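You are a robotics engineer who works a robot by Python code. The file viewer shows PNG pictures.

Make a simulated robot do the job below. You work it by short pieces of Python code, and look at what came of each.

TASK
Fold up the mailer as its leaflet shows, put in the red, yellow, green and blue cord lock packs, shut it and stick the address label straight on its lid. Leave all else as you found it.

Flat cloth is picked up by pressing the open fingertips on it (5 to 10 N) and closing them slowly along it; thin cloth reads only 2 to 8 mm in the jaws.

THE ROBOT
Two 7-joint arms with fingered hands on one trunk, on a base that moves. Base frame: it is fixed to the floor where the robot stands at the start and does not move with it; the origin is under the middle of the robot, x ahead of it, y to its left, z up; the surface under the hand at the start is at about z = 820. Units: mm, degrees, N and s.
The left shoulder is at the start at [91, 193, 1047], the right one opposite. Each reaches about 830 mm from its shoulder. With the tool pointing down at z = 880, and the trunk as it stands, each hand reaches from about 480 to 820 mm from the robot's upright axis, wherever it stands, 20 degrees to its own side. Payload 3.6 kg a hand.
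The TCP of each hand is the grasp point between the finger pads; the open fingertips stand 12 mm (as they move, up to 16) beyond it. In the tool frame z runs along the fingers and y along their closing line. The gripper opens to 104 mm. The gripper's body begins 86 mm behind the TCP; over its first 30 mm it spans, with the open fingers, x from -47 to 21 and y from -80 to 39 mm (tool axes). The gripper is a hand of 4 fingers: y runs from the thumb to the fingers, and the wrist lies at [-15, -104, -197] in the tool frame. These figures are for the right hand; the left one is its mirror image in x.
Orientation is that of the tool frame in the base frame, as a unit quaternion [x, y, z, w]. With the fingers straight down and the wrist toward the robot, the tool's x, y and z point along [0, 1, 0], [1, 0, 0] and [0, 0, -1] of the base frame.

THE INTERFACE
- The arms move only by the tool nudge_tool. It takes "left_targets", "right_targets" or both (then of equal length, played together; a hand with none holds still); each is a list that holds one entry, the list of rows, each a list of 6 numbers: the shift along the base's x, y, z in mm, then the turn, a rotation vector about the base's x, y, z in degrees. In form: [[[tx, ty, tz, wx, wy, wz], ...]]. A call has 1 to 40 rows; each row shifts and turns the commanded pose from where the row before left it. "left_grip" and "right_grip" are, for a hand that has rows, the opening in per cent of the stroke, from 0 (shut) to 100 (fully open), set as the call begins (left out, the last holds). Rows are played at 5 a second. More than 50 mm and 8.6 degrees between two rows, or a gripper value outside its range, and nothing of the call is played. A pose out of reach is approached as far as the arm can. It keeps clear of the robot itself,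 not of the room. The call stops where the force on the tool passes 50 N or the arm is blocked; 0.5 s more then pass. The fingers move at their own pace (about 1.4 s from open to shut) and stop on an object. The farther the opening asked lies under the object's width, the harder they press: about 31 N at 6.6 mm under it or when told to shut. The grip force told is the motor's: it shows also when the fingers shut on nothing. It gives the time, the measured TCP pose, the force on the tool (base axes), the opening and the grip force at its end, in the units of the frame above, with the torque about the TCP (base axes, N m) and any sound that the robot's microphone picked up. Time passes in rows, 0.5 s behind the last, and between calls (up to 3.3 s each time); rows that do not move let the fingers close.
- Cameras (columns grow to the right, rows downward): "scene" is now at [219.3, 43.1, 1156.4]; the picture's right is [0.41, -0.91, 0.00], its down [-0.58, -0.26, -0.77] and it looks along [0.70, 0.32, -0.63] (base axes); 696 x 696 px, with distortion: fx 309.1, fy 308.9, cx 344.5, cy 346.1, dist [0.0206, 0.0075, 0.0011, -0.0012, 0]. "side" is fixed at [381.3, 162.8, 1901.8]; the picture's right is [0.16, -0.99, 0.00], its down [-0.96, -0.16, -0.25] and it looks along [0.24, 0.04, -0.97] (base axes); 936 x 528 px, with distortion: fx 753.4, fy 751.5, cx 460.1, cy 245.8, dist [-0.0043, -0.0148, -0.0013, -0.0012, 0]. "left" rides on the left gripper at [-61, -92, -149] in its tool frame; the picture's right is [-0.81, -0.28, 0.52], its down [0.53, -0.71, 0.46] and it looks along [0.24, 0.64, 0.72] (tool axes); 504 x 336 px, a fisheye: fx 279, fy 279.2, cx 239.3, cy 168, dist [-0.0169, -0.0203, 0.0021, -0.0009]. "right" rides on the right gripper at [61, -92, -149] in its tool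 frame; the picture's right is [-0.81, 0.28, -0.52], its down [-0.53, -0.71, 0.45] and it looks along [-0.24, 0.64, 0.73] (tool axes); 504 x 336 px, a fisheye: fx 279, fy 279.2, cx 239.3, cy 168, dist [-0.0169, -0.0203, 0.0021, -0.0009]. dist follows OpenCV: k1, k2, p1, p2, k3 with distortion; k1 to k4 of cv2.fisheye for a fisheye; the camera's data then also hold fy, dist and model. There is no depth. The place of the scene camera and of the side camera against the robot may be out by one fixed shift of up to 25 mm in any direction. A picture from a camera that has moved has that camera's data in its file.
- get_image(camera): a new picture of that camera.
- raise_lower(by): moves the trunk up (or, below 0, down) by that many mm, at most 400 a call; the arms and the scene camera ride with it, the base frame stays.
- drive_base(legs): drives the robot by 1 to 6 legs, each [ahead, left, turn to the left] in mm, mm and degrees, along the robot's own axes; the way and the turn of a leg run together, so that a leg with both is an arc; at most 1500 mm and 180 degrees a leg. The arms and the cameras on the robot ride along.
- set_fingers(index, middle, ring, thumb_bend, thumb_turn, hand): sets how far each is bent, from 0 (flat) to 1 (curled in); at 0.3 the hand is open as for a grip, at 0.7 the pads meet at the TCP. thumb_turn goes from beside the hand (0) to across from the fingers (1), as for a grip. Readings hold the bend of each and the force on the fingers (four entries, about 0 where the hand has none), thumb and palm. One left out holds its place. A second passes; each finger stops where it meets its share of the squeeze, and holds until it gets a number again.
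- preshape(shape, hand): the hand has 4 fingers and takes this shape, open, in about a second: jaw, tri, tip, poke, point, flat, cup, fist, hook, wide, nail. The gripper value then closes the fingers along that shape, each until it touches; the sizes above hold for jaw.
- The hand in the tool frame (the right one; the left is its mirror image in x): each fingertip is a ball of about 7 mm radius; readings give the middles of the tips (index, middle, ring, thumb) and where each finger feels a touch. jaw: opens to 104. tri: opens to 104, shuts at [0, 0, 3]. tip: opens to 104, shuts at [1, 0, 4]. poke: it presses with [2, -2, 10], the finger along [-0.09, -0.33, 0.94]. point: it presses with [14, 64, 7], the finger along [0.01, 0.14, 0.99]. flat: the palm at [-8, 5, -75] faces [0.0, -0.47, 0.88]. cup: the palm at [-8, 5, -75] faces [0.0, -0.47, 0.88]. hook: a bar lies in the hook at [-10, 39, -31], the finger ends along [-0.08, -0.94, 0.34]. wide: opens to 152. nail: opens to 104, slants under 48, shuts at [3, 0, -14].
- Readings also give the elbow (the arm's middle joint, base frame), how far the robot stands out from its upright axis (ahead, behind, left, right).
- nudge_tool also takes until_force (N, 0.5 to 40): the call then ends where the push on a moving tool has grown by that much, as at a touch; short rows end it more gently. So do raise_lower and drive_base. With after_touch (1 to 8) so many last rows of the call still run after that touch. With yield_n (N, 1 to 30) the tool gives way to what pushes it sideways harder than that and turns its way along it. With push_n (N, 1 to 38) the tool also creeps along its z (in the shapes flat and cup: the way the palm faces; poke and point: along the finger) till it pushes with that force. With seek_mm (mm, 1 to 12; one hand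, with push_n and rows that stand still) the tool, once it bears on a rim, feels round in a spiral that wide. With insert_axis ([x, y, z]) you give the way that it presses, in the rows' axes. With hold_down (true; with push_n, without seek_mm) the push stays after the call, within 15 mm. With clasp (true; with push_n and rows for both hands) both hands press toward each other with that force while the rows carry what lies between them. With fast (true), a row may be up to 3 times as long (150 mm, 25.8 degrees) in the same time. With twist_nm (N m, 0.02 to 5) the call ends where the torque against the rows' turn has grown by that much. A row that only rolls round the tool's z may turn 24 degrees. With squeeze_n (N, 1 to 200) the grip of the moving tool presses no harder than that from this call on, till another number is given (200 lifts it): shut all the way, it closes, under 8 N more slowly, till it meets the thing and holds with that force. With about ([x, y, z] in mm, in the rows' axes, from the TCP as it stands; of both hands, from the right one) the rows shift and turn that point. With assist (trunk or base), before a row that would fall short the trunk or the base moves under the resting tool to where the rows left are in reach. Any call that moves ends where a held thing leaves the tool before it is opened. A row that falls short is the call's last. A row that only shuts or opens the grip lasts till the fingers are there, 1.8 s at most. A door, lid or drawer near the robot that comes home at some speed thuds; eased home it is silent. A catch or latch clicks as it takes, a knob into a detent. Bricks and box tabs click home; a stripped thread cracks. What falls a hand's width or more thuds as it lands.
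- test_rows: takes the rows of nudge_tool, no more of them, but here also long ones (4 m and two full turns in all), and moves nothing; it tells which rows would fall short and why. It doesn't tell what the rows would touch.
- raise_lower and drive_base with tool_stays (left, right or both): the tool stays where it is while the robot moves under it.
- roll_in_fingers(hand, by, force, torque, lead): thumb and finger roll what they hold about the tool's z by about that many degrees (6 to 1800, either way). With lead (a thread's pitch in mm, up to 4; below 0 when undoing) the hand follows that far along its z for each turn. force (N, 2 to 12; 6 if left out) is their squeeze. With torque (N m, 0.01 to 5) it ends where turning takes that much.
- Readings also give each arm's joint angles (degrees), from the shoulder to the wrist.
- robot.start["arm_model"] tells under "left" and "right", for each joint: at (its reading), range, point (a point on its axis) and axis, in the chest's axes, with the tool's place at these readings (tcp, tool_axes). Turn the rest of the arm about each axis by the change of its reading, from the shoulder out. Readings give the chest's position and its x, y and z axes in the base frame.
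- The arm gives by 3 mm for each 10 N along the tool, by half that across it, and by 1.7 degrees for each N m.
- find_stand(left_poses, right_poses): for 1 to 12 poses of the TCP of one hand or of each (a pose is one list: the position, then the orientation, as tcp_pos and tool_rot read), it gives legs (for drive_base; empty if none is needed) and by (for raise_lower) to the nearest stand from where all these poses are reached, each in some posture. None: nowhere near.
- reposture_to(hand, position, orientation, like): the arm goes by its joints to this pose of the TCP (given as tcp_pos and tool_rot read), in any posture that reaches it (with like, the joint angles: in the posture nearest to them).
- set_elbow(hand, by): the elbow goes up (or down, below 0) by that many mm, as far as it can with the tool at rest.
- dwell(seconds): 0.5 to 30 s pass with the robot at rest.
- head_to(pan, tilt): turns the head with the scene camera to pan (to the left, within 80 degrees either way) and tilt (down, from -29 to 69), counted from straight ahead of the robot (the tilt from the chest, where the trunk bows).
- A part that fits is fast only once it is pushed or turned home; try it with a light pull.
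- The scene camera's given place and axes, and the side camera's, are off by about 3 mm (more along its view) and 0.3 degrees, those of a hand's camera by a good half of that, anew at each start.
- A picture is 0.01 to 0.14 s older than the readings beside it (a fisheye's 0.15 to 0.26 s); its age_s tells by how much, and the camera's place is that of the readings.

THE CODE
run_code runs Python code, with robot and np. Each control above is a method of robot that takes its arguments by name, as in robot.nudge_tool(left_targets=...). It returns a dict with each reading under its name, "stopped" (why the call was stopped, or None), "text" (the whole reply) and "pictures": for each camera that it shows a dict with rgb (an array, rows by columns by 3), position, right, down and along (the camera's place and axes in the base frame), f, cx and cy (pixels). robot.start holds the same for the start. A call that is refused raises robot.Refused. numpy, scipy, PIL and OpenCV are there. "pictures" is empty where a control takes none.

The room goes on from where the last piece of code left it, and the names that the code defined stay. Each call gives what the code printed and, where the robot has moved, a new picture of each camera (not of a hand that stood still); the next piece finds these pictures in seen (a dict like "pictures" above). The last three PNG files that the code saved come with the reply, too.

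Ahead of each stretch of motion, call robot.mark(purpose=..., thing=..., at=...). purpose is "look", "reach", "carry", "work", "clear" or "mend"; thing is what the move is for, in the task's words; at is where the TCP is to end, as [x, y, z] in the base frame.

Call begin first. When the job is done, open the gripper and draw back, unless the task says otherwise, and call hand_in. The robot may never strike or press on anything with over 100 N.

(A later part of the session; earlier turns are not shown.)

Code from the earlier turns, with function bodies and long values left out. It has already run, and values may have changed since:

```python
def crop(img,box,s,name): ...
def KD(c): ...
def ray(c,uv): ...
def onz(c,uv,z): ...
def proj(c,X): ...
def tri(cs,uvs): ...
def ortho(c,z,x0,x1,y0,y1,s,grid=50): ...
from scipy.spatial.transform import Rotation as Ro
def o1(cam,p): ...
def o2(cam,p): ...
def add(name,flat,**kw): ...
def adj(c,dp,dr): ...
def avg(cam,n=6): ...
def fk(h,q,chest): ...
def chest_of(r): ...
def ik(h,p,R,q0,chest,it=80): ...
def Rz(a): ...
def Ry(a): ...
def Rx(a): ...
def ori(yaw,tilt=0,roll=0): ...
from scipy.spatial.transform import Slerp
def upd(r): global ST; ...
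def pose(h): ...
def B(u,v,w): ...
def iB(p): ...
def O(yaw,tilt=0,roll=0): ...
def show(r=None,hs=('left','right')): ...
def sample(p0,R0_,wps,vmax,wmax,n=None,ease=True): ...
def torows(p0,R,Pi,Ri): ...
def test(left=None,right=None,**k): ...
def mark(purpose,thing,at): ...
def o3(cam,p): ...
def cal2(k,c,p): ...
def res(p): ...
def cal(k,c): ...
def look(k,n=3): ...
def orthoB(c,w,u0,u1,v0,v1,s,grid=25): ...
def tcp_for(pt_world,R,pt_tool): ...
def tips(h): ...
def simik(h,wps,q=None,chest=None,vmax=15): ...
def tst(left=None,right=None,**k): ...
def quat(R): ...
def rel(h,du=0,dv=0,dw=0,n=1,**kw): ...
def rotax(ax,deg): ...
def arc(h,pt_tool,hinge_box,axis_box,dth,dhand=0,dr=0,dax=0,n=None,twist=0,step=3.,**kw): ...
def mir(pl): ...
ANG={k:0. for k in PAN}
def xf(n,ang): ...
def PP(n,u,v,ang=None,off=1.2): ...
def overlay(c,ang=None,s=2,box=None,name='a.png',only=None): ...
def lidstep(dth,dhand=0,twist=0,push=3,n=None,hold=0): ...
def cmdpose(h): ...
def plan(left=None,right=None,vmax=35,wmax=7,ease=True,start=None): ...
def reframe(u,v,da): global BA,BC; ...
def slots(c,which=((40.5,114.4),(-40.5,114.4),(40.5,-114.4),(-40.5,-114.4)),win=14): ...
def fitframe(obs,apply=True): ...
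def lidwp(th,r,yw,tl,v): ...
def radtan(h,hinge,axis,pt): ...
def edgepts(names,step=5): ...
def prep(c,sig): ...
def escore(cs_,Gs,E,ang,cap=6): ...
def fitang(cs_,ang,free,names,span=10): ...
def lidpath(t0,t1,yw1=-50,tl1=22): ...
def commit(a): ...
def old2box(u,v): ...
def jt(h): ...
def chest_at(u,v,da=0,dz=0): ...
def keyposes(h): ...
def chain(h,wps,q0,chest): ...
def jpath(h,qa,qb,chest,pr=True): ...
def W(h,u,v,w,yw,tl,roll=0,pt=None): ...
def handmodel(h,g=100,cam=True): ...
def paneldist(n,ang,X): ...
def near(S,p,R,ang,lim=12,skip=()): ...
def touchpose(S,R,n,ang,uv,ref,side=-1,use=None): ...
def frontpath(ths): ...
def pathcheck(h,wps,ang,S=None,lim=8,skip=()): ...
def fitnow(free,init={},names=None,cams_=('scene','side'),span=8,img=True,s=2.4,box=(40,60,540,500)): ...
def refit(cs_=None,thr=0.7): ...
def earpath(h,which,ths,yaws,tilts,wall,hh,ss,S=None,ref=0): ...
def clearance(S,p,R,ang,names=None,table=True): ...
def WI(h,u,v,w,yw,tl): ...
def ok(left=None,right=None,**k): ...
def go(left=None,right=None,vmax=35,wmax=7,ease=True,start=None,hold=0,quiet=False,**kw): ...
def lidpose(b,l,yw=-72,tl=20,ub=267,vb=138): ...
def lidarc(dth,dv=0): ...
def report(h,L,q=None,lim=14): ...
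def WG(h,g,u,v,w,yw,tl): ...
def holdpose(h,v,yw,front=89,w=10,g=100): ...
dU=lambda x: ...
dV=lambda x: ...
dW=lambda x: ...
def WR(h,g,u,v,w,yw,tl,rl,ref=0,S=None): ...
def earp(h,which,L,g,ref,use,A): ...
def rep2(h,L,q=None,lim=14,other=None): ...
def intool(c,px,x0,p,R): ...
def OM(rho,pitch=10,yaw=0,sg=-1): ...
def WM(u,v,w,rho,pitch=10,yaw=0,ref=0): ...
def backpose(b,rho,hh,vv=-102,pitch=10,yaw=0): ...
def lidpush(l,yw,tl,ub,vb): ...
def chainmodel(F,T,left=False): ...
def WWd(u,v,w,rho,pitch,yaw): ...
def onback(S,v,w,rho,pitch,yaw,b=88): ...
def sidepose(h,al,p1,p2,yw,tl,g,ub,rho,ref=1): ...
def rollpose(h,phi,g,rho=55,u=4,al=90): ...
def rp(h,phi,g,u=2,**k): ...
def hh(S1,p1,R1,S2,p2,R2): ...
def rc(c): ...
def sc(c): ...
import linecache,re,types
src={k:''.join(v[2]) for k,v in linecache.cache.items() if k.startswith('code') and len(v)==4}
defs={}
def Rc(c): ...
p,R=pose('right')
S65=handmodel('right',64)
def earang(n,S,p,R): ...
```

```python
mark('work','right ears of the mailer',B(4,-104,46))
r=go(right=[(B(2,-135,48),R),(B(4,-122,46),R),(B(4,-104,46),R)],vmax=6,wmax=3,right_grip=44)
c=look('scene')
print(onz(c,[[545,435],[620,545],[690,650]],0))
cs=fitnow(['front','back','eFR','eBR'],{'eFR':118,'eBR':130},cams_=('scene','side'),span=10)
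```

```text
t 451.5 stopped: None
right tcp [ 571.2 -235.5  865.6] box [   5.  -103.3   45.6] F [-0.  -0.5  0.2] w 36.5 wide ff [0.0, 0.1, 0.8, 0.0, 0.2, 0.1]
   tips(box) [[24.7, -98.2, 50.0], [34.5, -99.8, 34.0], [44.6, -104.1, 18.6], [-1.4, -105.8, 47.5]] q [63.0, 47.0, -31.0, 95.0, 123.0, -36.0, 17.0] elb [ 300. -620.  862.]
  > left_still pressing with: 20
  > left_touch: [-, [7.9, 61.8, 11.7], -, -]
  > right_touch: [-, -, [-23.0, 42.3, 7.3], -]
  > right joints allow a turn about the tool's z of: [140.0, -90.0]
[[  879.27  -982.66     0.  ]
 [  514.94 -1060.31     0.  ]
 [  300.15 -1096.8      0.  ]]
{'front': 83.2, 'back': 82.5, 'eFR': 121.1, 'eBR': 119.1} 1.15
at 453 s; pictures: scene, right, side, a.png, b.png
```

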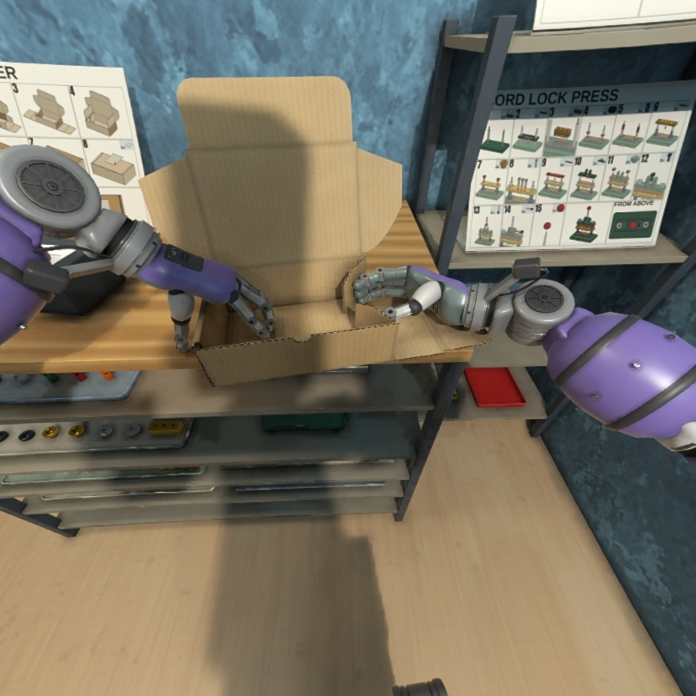

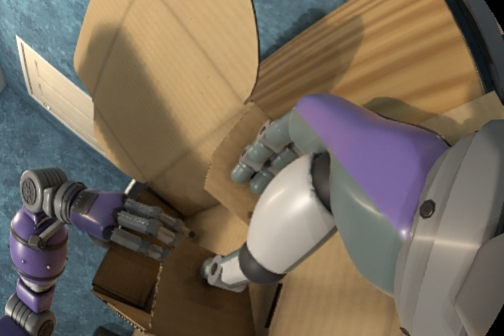

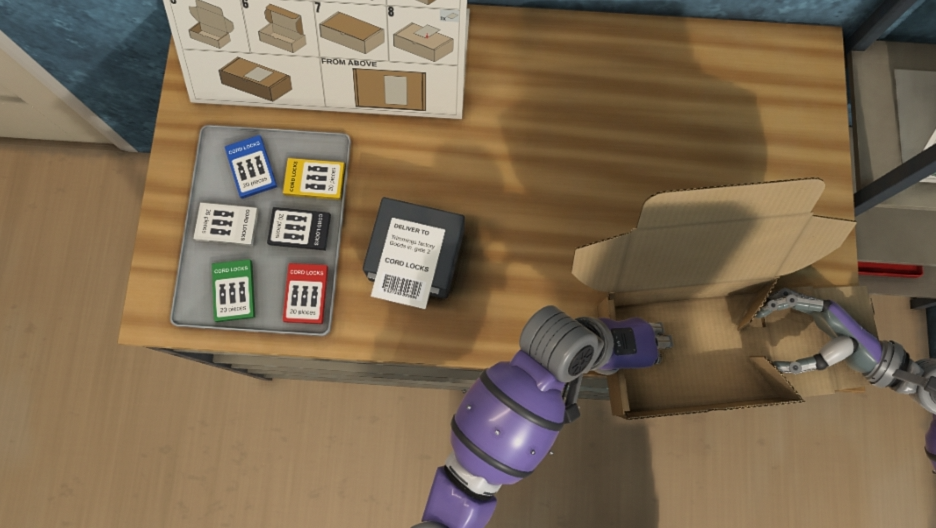

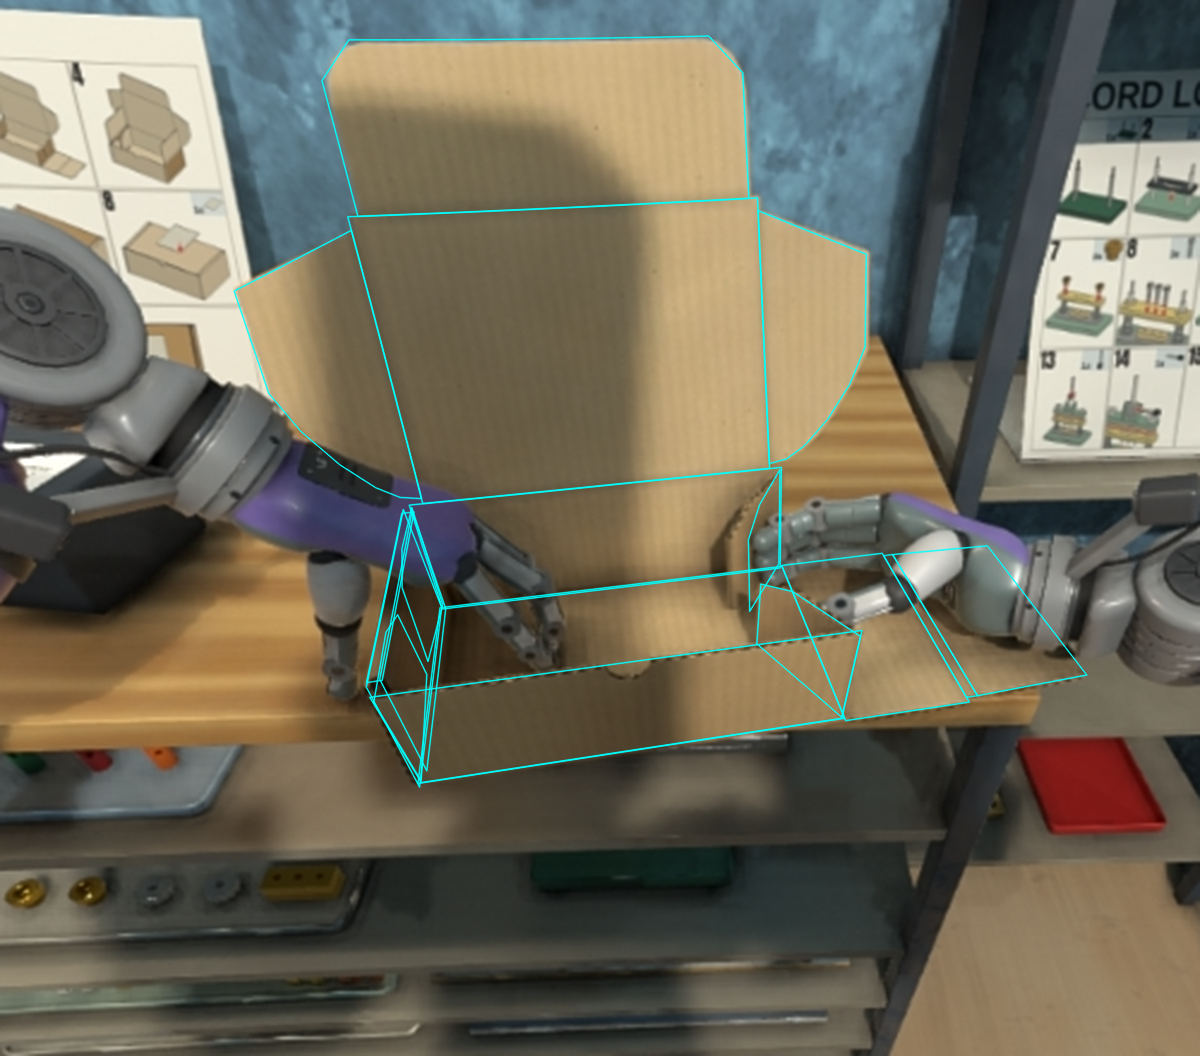

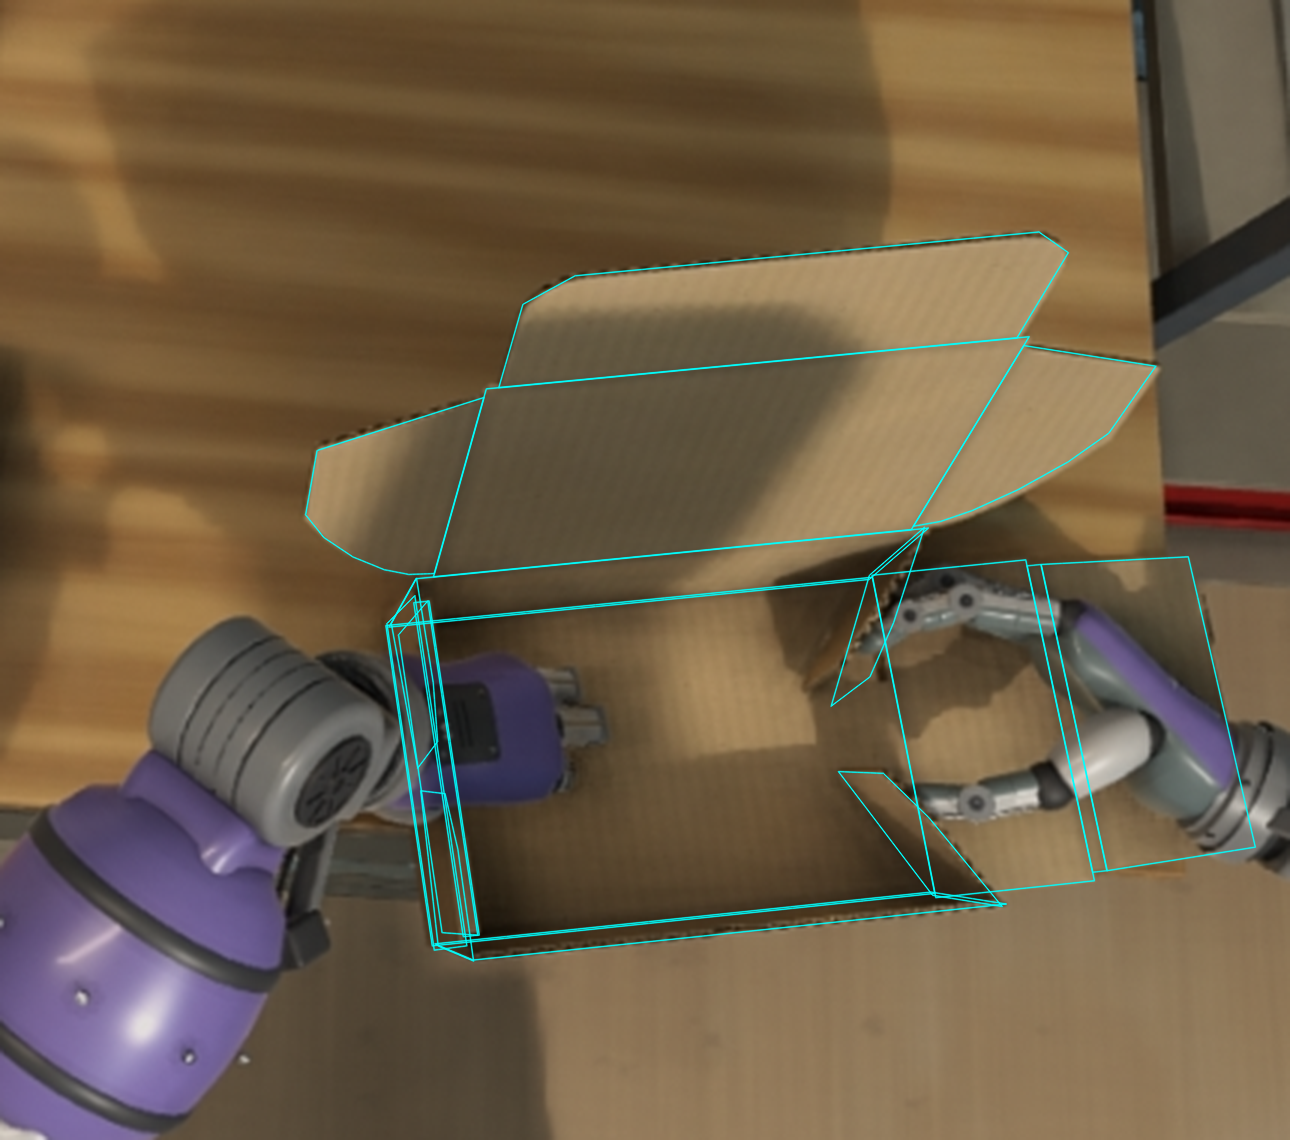

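```python
g=robot.get_image(camera='side'); print([k for k in g.keys()]); print(g.get('right_fingertips'),g.get('right_gripper_width'), handmodel('right',64)[:4].round(1))
```

```text
['stopped', 'text', 'taken', 'pictures']
None None [[  6.3  39.6   3.4   7. ]
 [-11.   40.5   4.3   7. ]
 [-27.6  41.3   0.    7. ]
 [  0.  -41.3   2.4   7. ]]
at 453 s; pictures: none, as the robot has not moved
```

```python
commit({'eFR':77,'eBR':75,'front':85,'back':82.5})
S=handmodel('right',60)
LS=[sidepose('right',al,p1,p2,yw,tl,60,ub,rho) for al,p1,p2,yw,tl,ub,rho in [(0,0,0,66,72,-42,64),(7,0,0,66,71,-40,62),(15,0,0,66,69,-35,60),(30,0,0,67,65,-25,60),(50,0,0,68,58,-12,58),(70,0,0,70,51,-3,56),(88,0,0,72,44,0,55)]]
p,R=pose('right')
pre=(LS[0][0]+dV(-26)+dW(-4),LS[0][1])
mid=Slerp([0,1],Ro.from_matrix([R,pre[1]]))
wps=[(B(2,-150,56),R),(B(-10,-235,72),mid(0.3).as_matrix()),(B(-35,-315,40),mid(0.72).as_matrix()),(pre[0]+dV(-14)+dW(30),mid(0.95).as_matrix()),pre]
print(iB(pre[0]),iB(pre[0]+S[:4,:3]@pre[1].T).round())
pathcheck('right',wps,ANG,S,lim=22)
q=None
for w in wps: q,e,elb=simik('right',[w],q); print(q,e,elb)
q=report('right',LS,q,lim=20)
ok(right=wps)
```

```text
[ -58.51 -303.04  -60.99] [[ -58. -287.  -26.]
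 [ -42. -293.  -26.]
 [ -28. -303.  -24.]
 [ -63. -312.  -99.]]
right near: {'base': (11, 2, 0.0), 'back': (21, 17, 0.0), 'eFR': (-8, 22, 0.0), 'eBR': (-8, 11, 0.0), 'oR': (12, 2, 0.0), 'sR': (12, 31, 0.0), 'iR': (11, 31, 0.0), 'table': (13, 2, 0.0)}
[ 56.  40. -10.  92. 112. -53.  21.] 0.0 [ 282. -599.  833.]
[ 55.  30.  14.  85. 109. -73.  -7.] 0.0 [ 277. -565.  807.]
[ 58.  29.  26.  66. 118. -92. -55.] 0.0 [ 287. -564.  814.]
[  57.   29.   25.   51.  123. -103.  -87.] 0.0 [ 283. -563.  810.]
[  58.   28.   22.   45.  122. -106.  -98.] 0.0 [ 288. -556.  810.]
(0, 0, 0) [-58, -261, -22] [-42, -267, -22] [-63, -286, -95] 23.0 [53, 25, 22, 54, 123, -101, -95] 0.0 [ 269. -545.  794.] {'iR': (0, 6), 'table': (9, 0)}
(7, 0, 0) [-56, -260, -2] [-40, -266, -2] [-61, -287, -75] 21.0 [52, 25, 22, 60, 123, -98, -91] 0.0 [ 265. -549.  792.] {'iR': (0, 6), 'table': (8, 0)}
(15, 0, 0) [-51, -257, 19] [-35, -263, 19] [-57, -286, -53] 20.0 [52, 26, 22, 66, 123, -95, -86] 0.0 [ 263. -552.  793.] {'iR': (0, 6), 'table': (15, 0)}
(30, 0, 0) [-41, -247, 57] [-25, -253, 58] [-49, -280, -12] 17.5 [53, 28, 21, 74, 121, -91, -78] 0.0 [ 271. -560.  801.] {'iR': (0, 5)}
(50, 0, 0) [-28, -216, 100] [-12, -222, 100] [-38, -257, 35] 14.5 [57, 31, 16, 84, 117, -85, -67] 0.0 [ 286. -568.  815.] {'iR': (0, 5)}
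(70, 0, 0) [-20, -174, 128] [-3, -179, 128] [-31, -222, 69] 12.5 [62, 34, 8, 91, 112, -81, -57] 0.0 [ 307. -572.  833.] {'iR': (0, 0)}
(88, 0, 0) [-17, -132, 139] [0, -136, 139] [-28, -187, 87] 12.0 [68, 36, -1, 95, 108, -78, -50] 0.0 [ 327. -573.  853.] {'iR': (0, 0)}
at 453 s; pictures: scene, side
```

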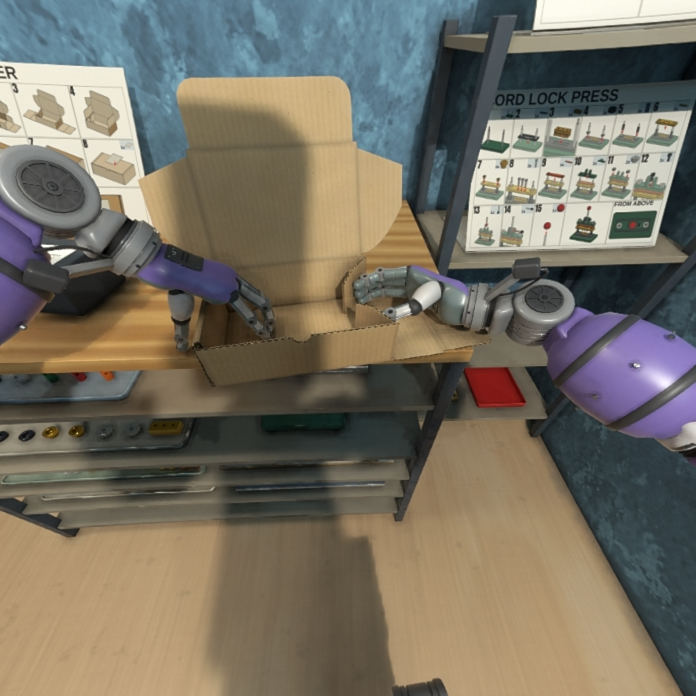

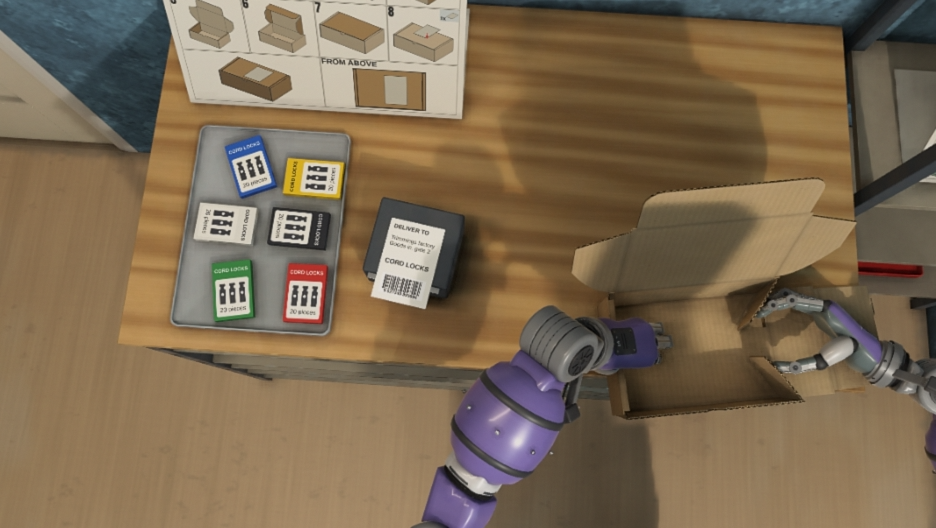

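```python
LS=[sidepose('right',al,p1,p2,yw,tl,60,ub,rho) for al,p1,p2,yw,tl,ub,rho in [(0,0,0,63,69,-42,65),(7,0,0,63,69,-40,63),(15,0,0,64,68,-35,60),(30,0,0,66,65,-25,60),(50,0,0,68,58,-12,58),(70,0,0,70,51,-3,56),(88,0,0,72,44,0,55)]]
pre=(LS[0][0]+dV(-24)+dW(-3),LS[0][1])
mid=Slerp([0,1],Ro.from_matrix([R,pre[1]]))
wps=[(B(2,-150,56),R,16),(B(-10,-235,72),mid(0.3).as_matrix()),(B(-35,-315,40),mid(0.72).as_matrix()),(pre[0]+dV(-14)+dW(30),mid(0.95).as_matrix()),(*pre,18)]
pathcheck('right',wps,ANG,S,lim=14)
mark('reach','right side wall of the mailer',pre[0])
r=go(right=wps,vmax=34,wmax=7,right_grip=41)
print(r['right_fingertips'],S[:4].round(1).tolist())
cs=fitnow(['front','back','eFR','eBR','oR'],cams_=('scene','side','right'),span=8)
```

```text
right near: {'base': (12, 2, 0.0), 'eFR': (-6, 22, 0.0), 'eBR': (-7, 1, 0.04), 'oR': (12, 2, 0.0), 'sR': (13, 21, 0.0), 'iR': (12, 31, 0.0)}
t 457.5 stopped: None
right tcp [ 560.4 -445.   757.4] box [ -59.2 -303.   -62.6] F [0.6 0.5 0. ] w 64.1 wide ff [0.1, 0.0, 0.0, 0.0, 0.1, 0.1]
   tips(box) [[-56.7, -285.4, -28.1], [-41.4, -292.2, -27.8], [-29.2, -302.5, -26.0], [-64.7, -313.2, -100.1]] q [51.0, 34.0, 10.0, 53.0, 135.0, -95.0, -100.0] elb [ 266. -584.  811.]
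  > left_still pressing with: 20
  > left_touch: [-, [8.0, 61.9, 11.3], -, -]
  > right joints allow a turn about the tool's z of: [110.0, -30.0]
[[5.8, 38.2, 3.5], [-11.0, 38.8, 4.2], [-26.5, 39.2, 0.1], [0.2, -39.2, 2.5]] [[6.3, 37.6, 3.4, 7.0], [-11.0, 38.4, 4.2, 7.0], [-27.6, 39.2, 0.0, 7.0], [0.0, -39.2, 2.4, 7.0]]
{'front': 83.5, 'back': 82.5, 'eFR': 76.6, 'eBR': 74.5, 'oR': 2.1} 1.687
at 457 s; pictures: scene, right, side, a.png, b.png, c.png
```

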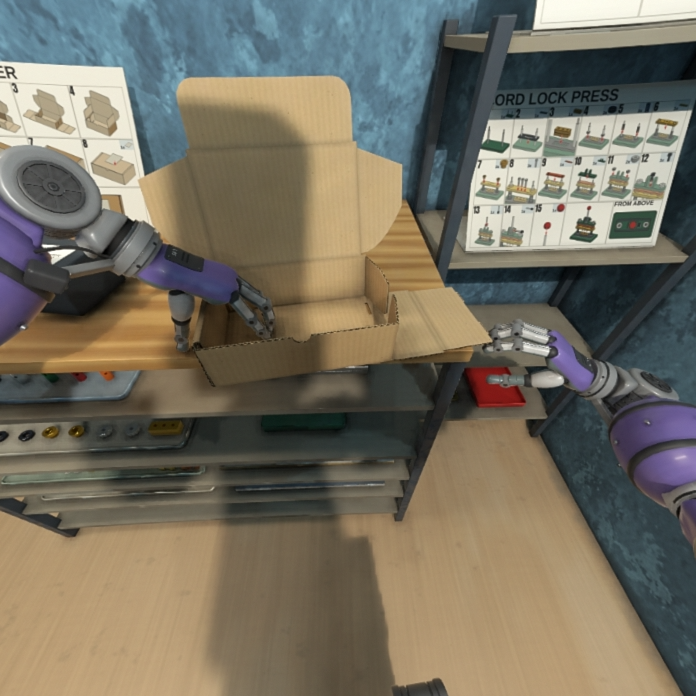

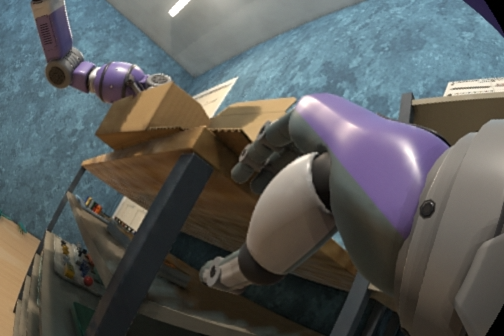

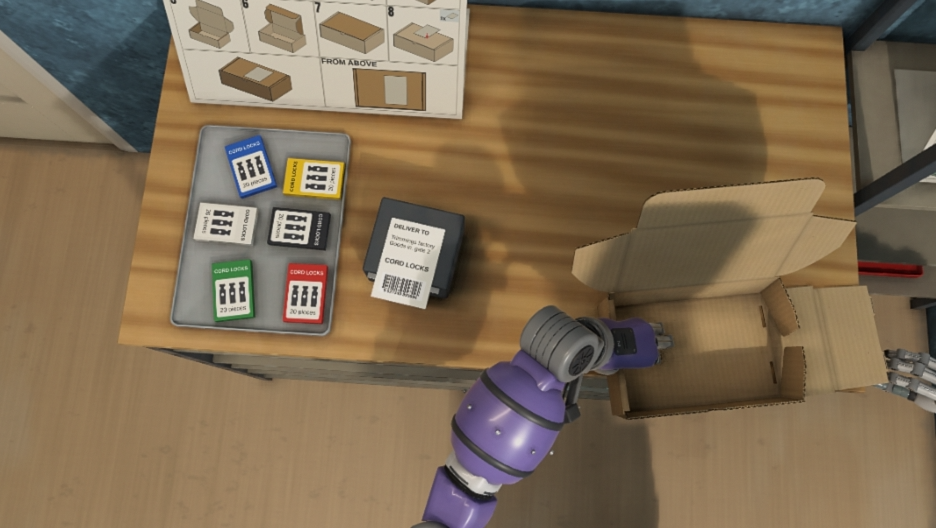

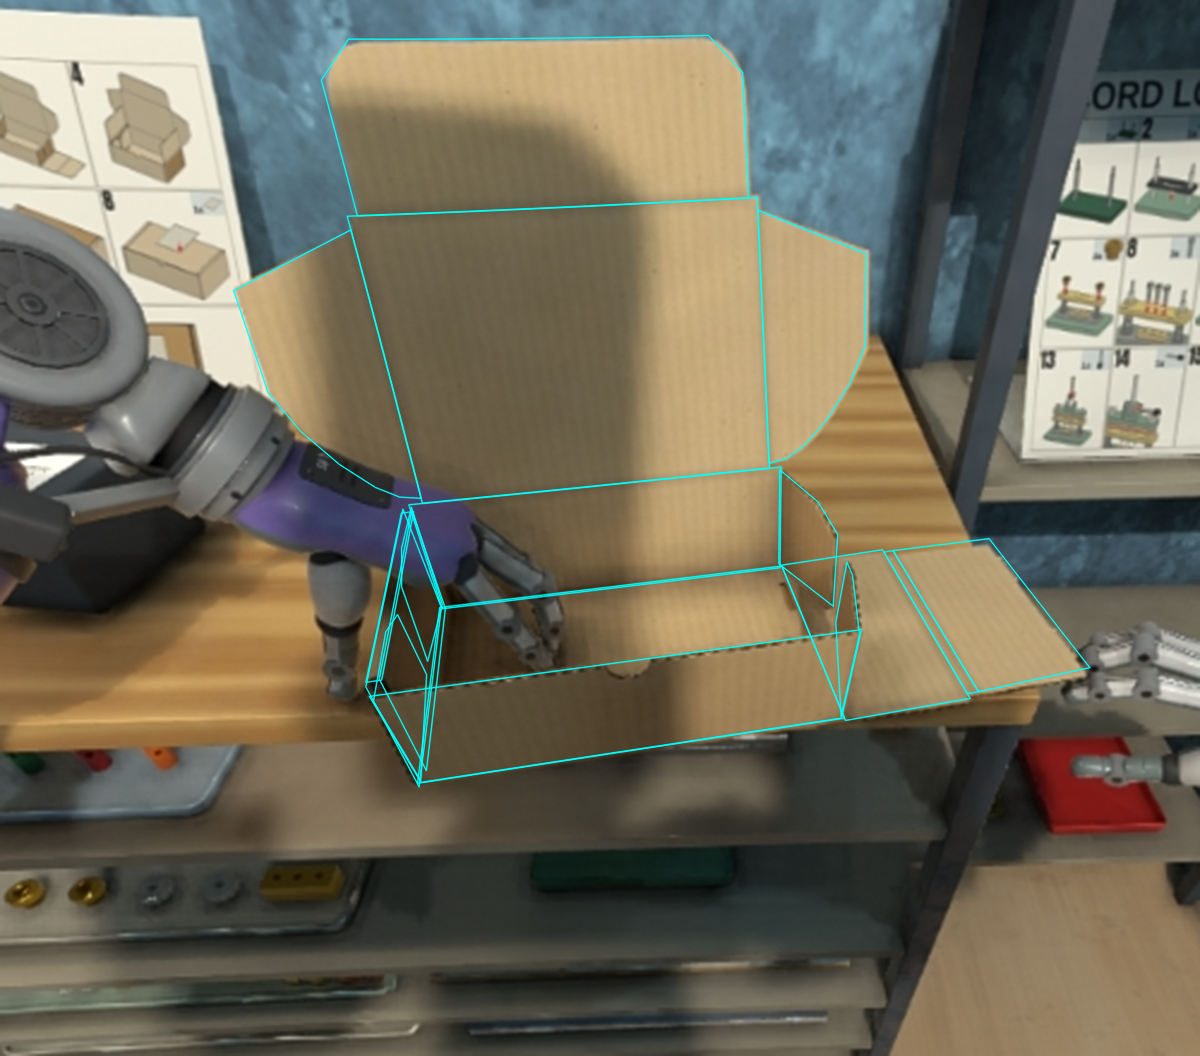

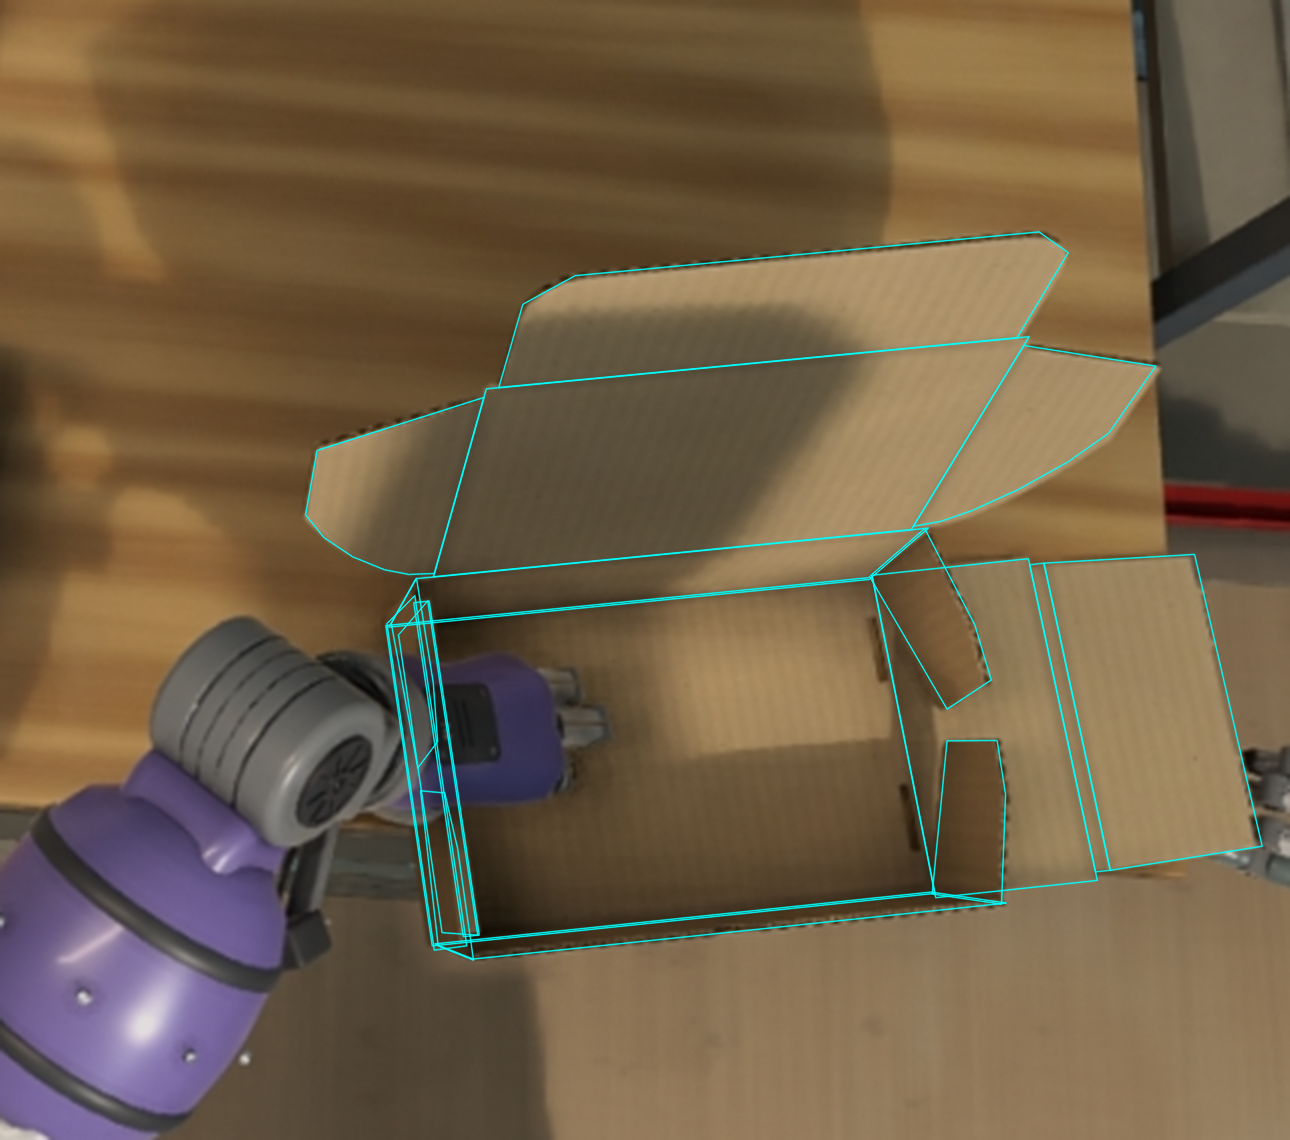

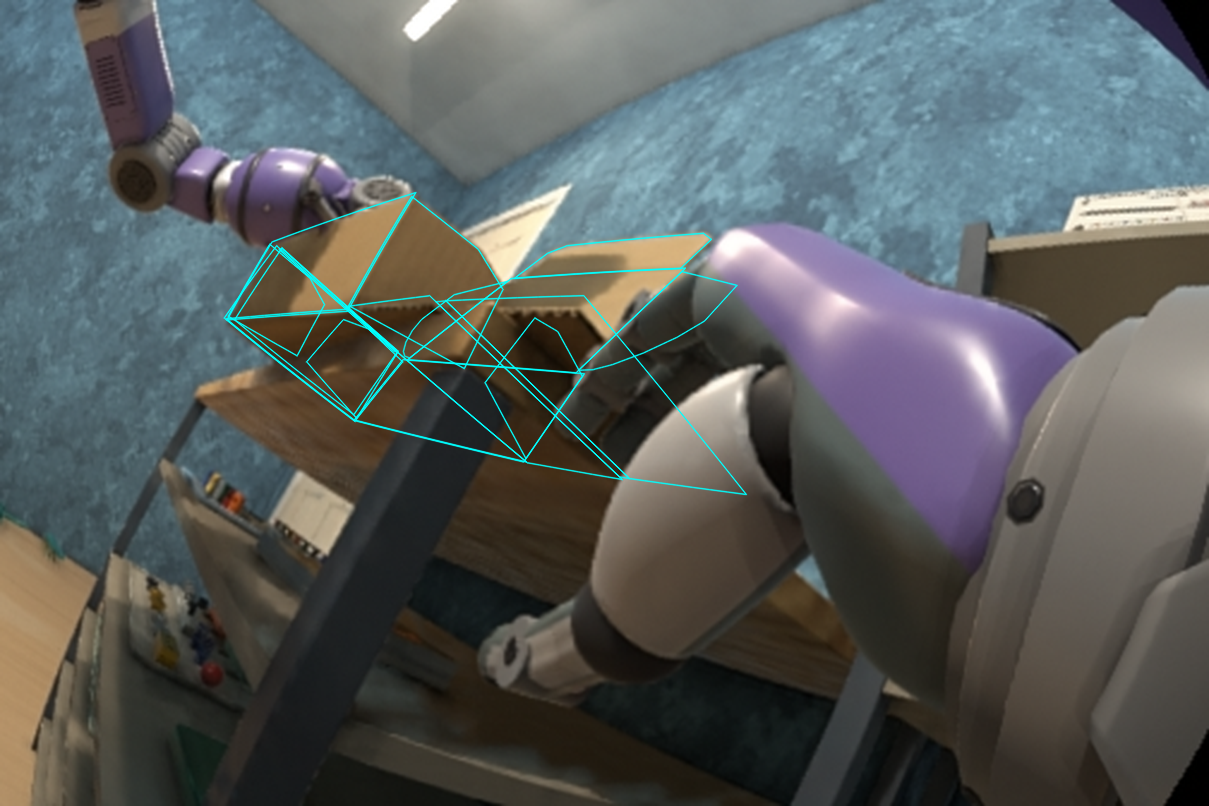

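```python
mark('work','right side wall of the mailer',LS[-1][0])
r=go(right=[(p,R,8 if i<1 else 14 if i<3 else 22) for i,(p,R,*_) in enumerate(LS)],vmax=22,wmax=5)
cs=fitnow(['oR','sR','iR','front','back'],{'oR':72,'sR':17,'iR':15,'eFR':86,'eBR':86},cams_=('scene','side','right'),span=12)
```

```text
t 461.6 stopped: None
right tcp [ 560.8 -298.7  935.5] box [ -21.3 -161.7  115.5] F [-1.8  0.4 -0.7] w 64.4 wide ff [0.8, 0.1, 0.0, 0.0, 0.0, 0.0]
   tips(box) [[-18.0, -130.7, 139.5], [-1.1, -135.8, 139.4], [12.8, -143.1, 142.6], [-29.9, -186.7, 86.5]] q [69.0, 46.0, -11.0, 96.0, 118.0, -69.0, -53.0] elb [ 322. -612.  881.]
  > left_still pressing with: 20
  > left_touch: [-, [8.0, 61.9, 11.2], -, -]
  > right_touch: [[10.6, 40.7, 11.7], -, -, -]
  > right joints allow a turn about the tool's z of: [200.0, -130.0]
{'oR': 80.8, 'sR': 29.6, 'iR': -13.8, 'front': 84.2, 'back': 82.6} 1.709
at 462 s; pictures: scene, right, side, a.png, b.png, c.png
```

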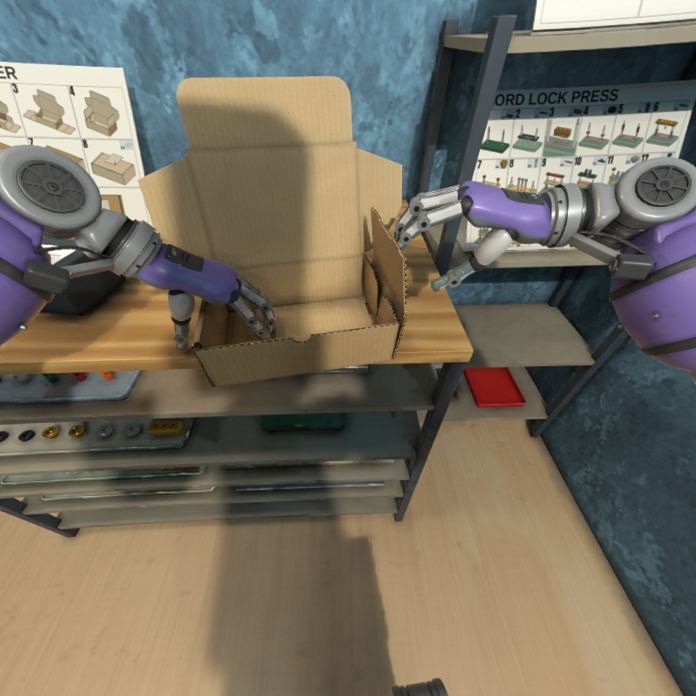

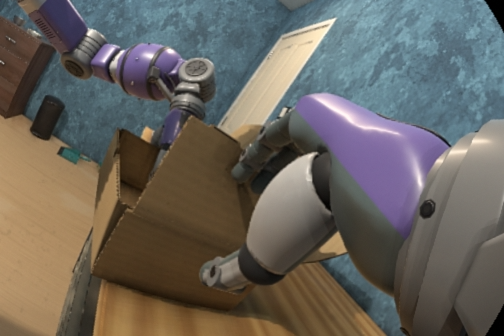

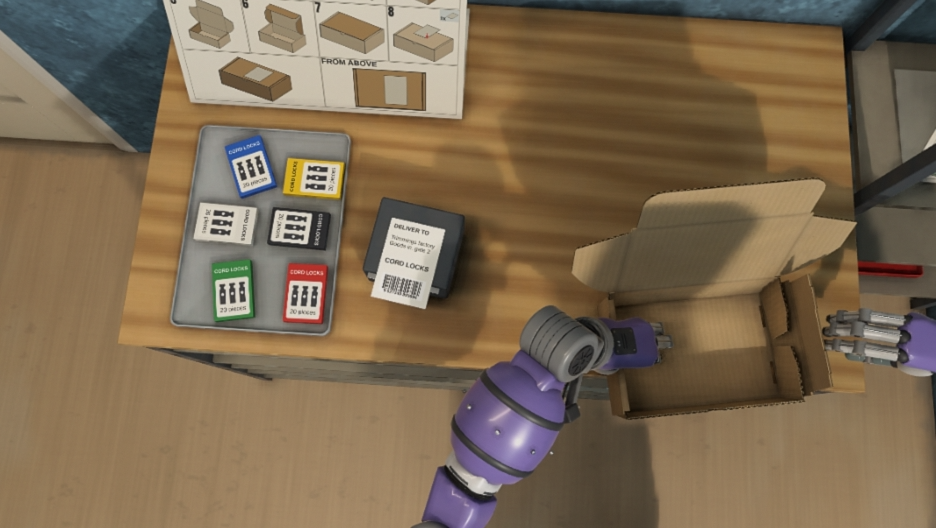

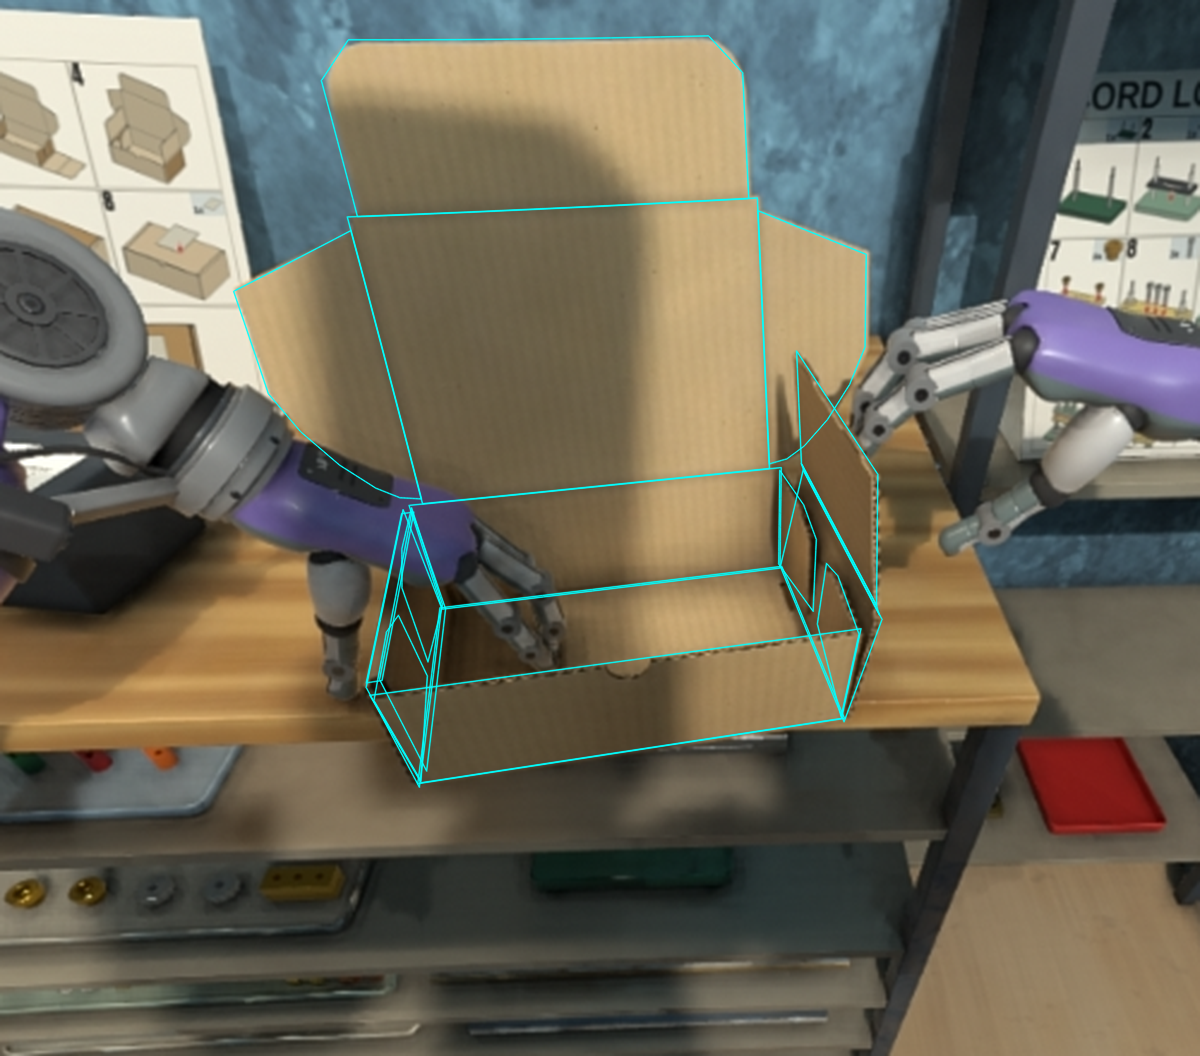

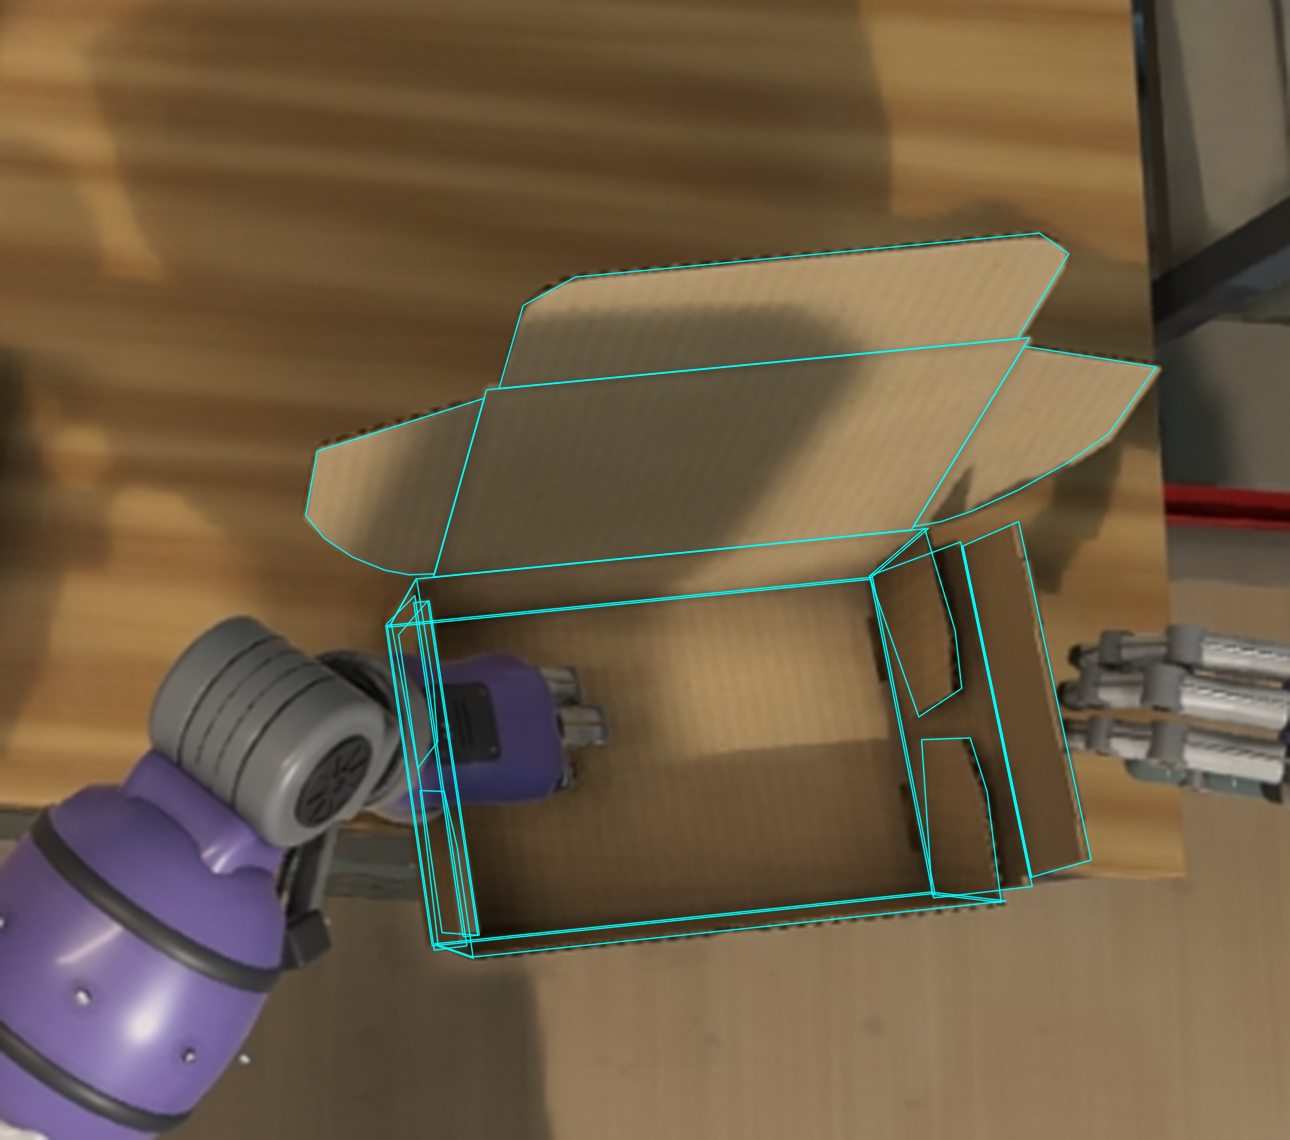

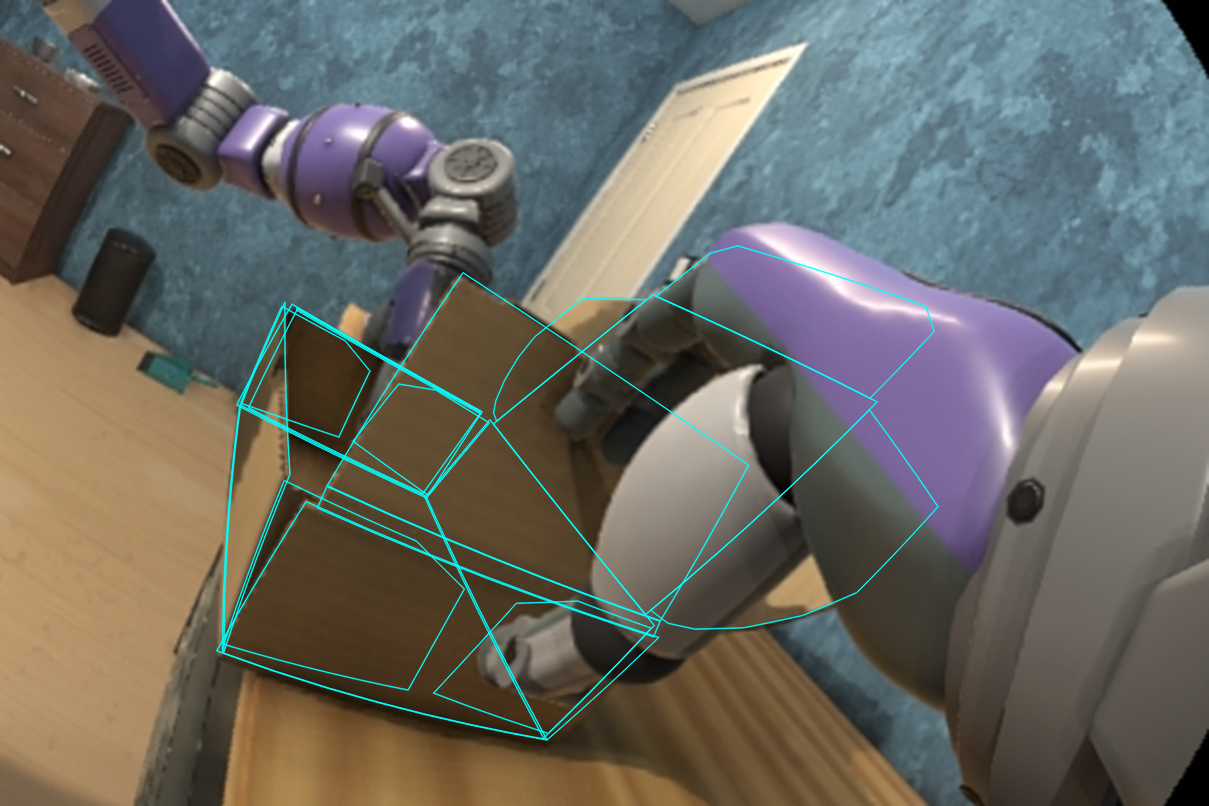

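```python
commit({'oR':90,'sR':0,'iR':0,'eFR':90,'eBR':90})
LR=[sidepose('right',90,10,10,74,38,60,2,55),sidepose('right',90,20,20,76,32,60,2,55)]+[rp('right',phi,60) for phi in (60,75,90)]
mark('work','right inner flap of the mailer',LR[-1][0])
r=go(right=[(p,R) for p,R,*_ in LR],vmax=14,wmax=4)
cs=fitnow(['oR','sR','iR','front','back'],{'oR':88,'sR':45,'iR':45},cams_=('scene','side','right'),span=8)
```

```text
t 464.3 stopped: None
right tcp [ 553.4 -234.6  905. ] box [-12.  -97.8  85. ] F [-1.  -0.8  1.5] w 63.7 wide ff [0.0, 2.1, 0.0, 0.1, 0.0, 0.0]
   tips(box) [[-15.3, -59.1, 91.3], [2.3, -60.4, 91.1], [17.6, -62.4, 95.1], [-15.4, -134.9, 72.4]] q [94.0, 36.0, -35.0, 88.0, 100.0, -86.0, -45.0] elb [ 400. -544.  933.]
  > left_still pressing with: 20
  > left_touch: [-, [7.4, 61.4, 12.2], -, -]
  > right_touch: [-, [-7.5, 37.0, 12.3], -, -]
  > right joints allow a turn about the tool's z of: [210.0, -120.0]
{'oR': 88.4, 'sR': 36.7, 'iR': 61.8, 'front': 83.2, 'back': 82.6} 1.703
at 464 s; pictures: scene, right, side, a.png, b.png, c.png
```

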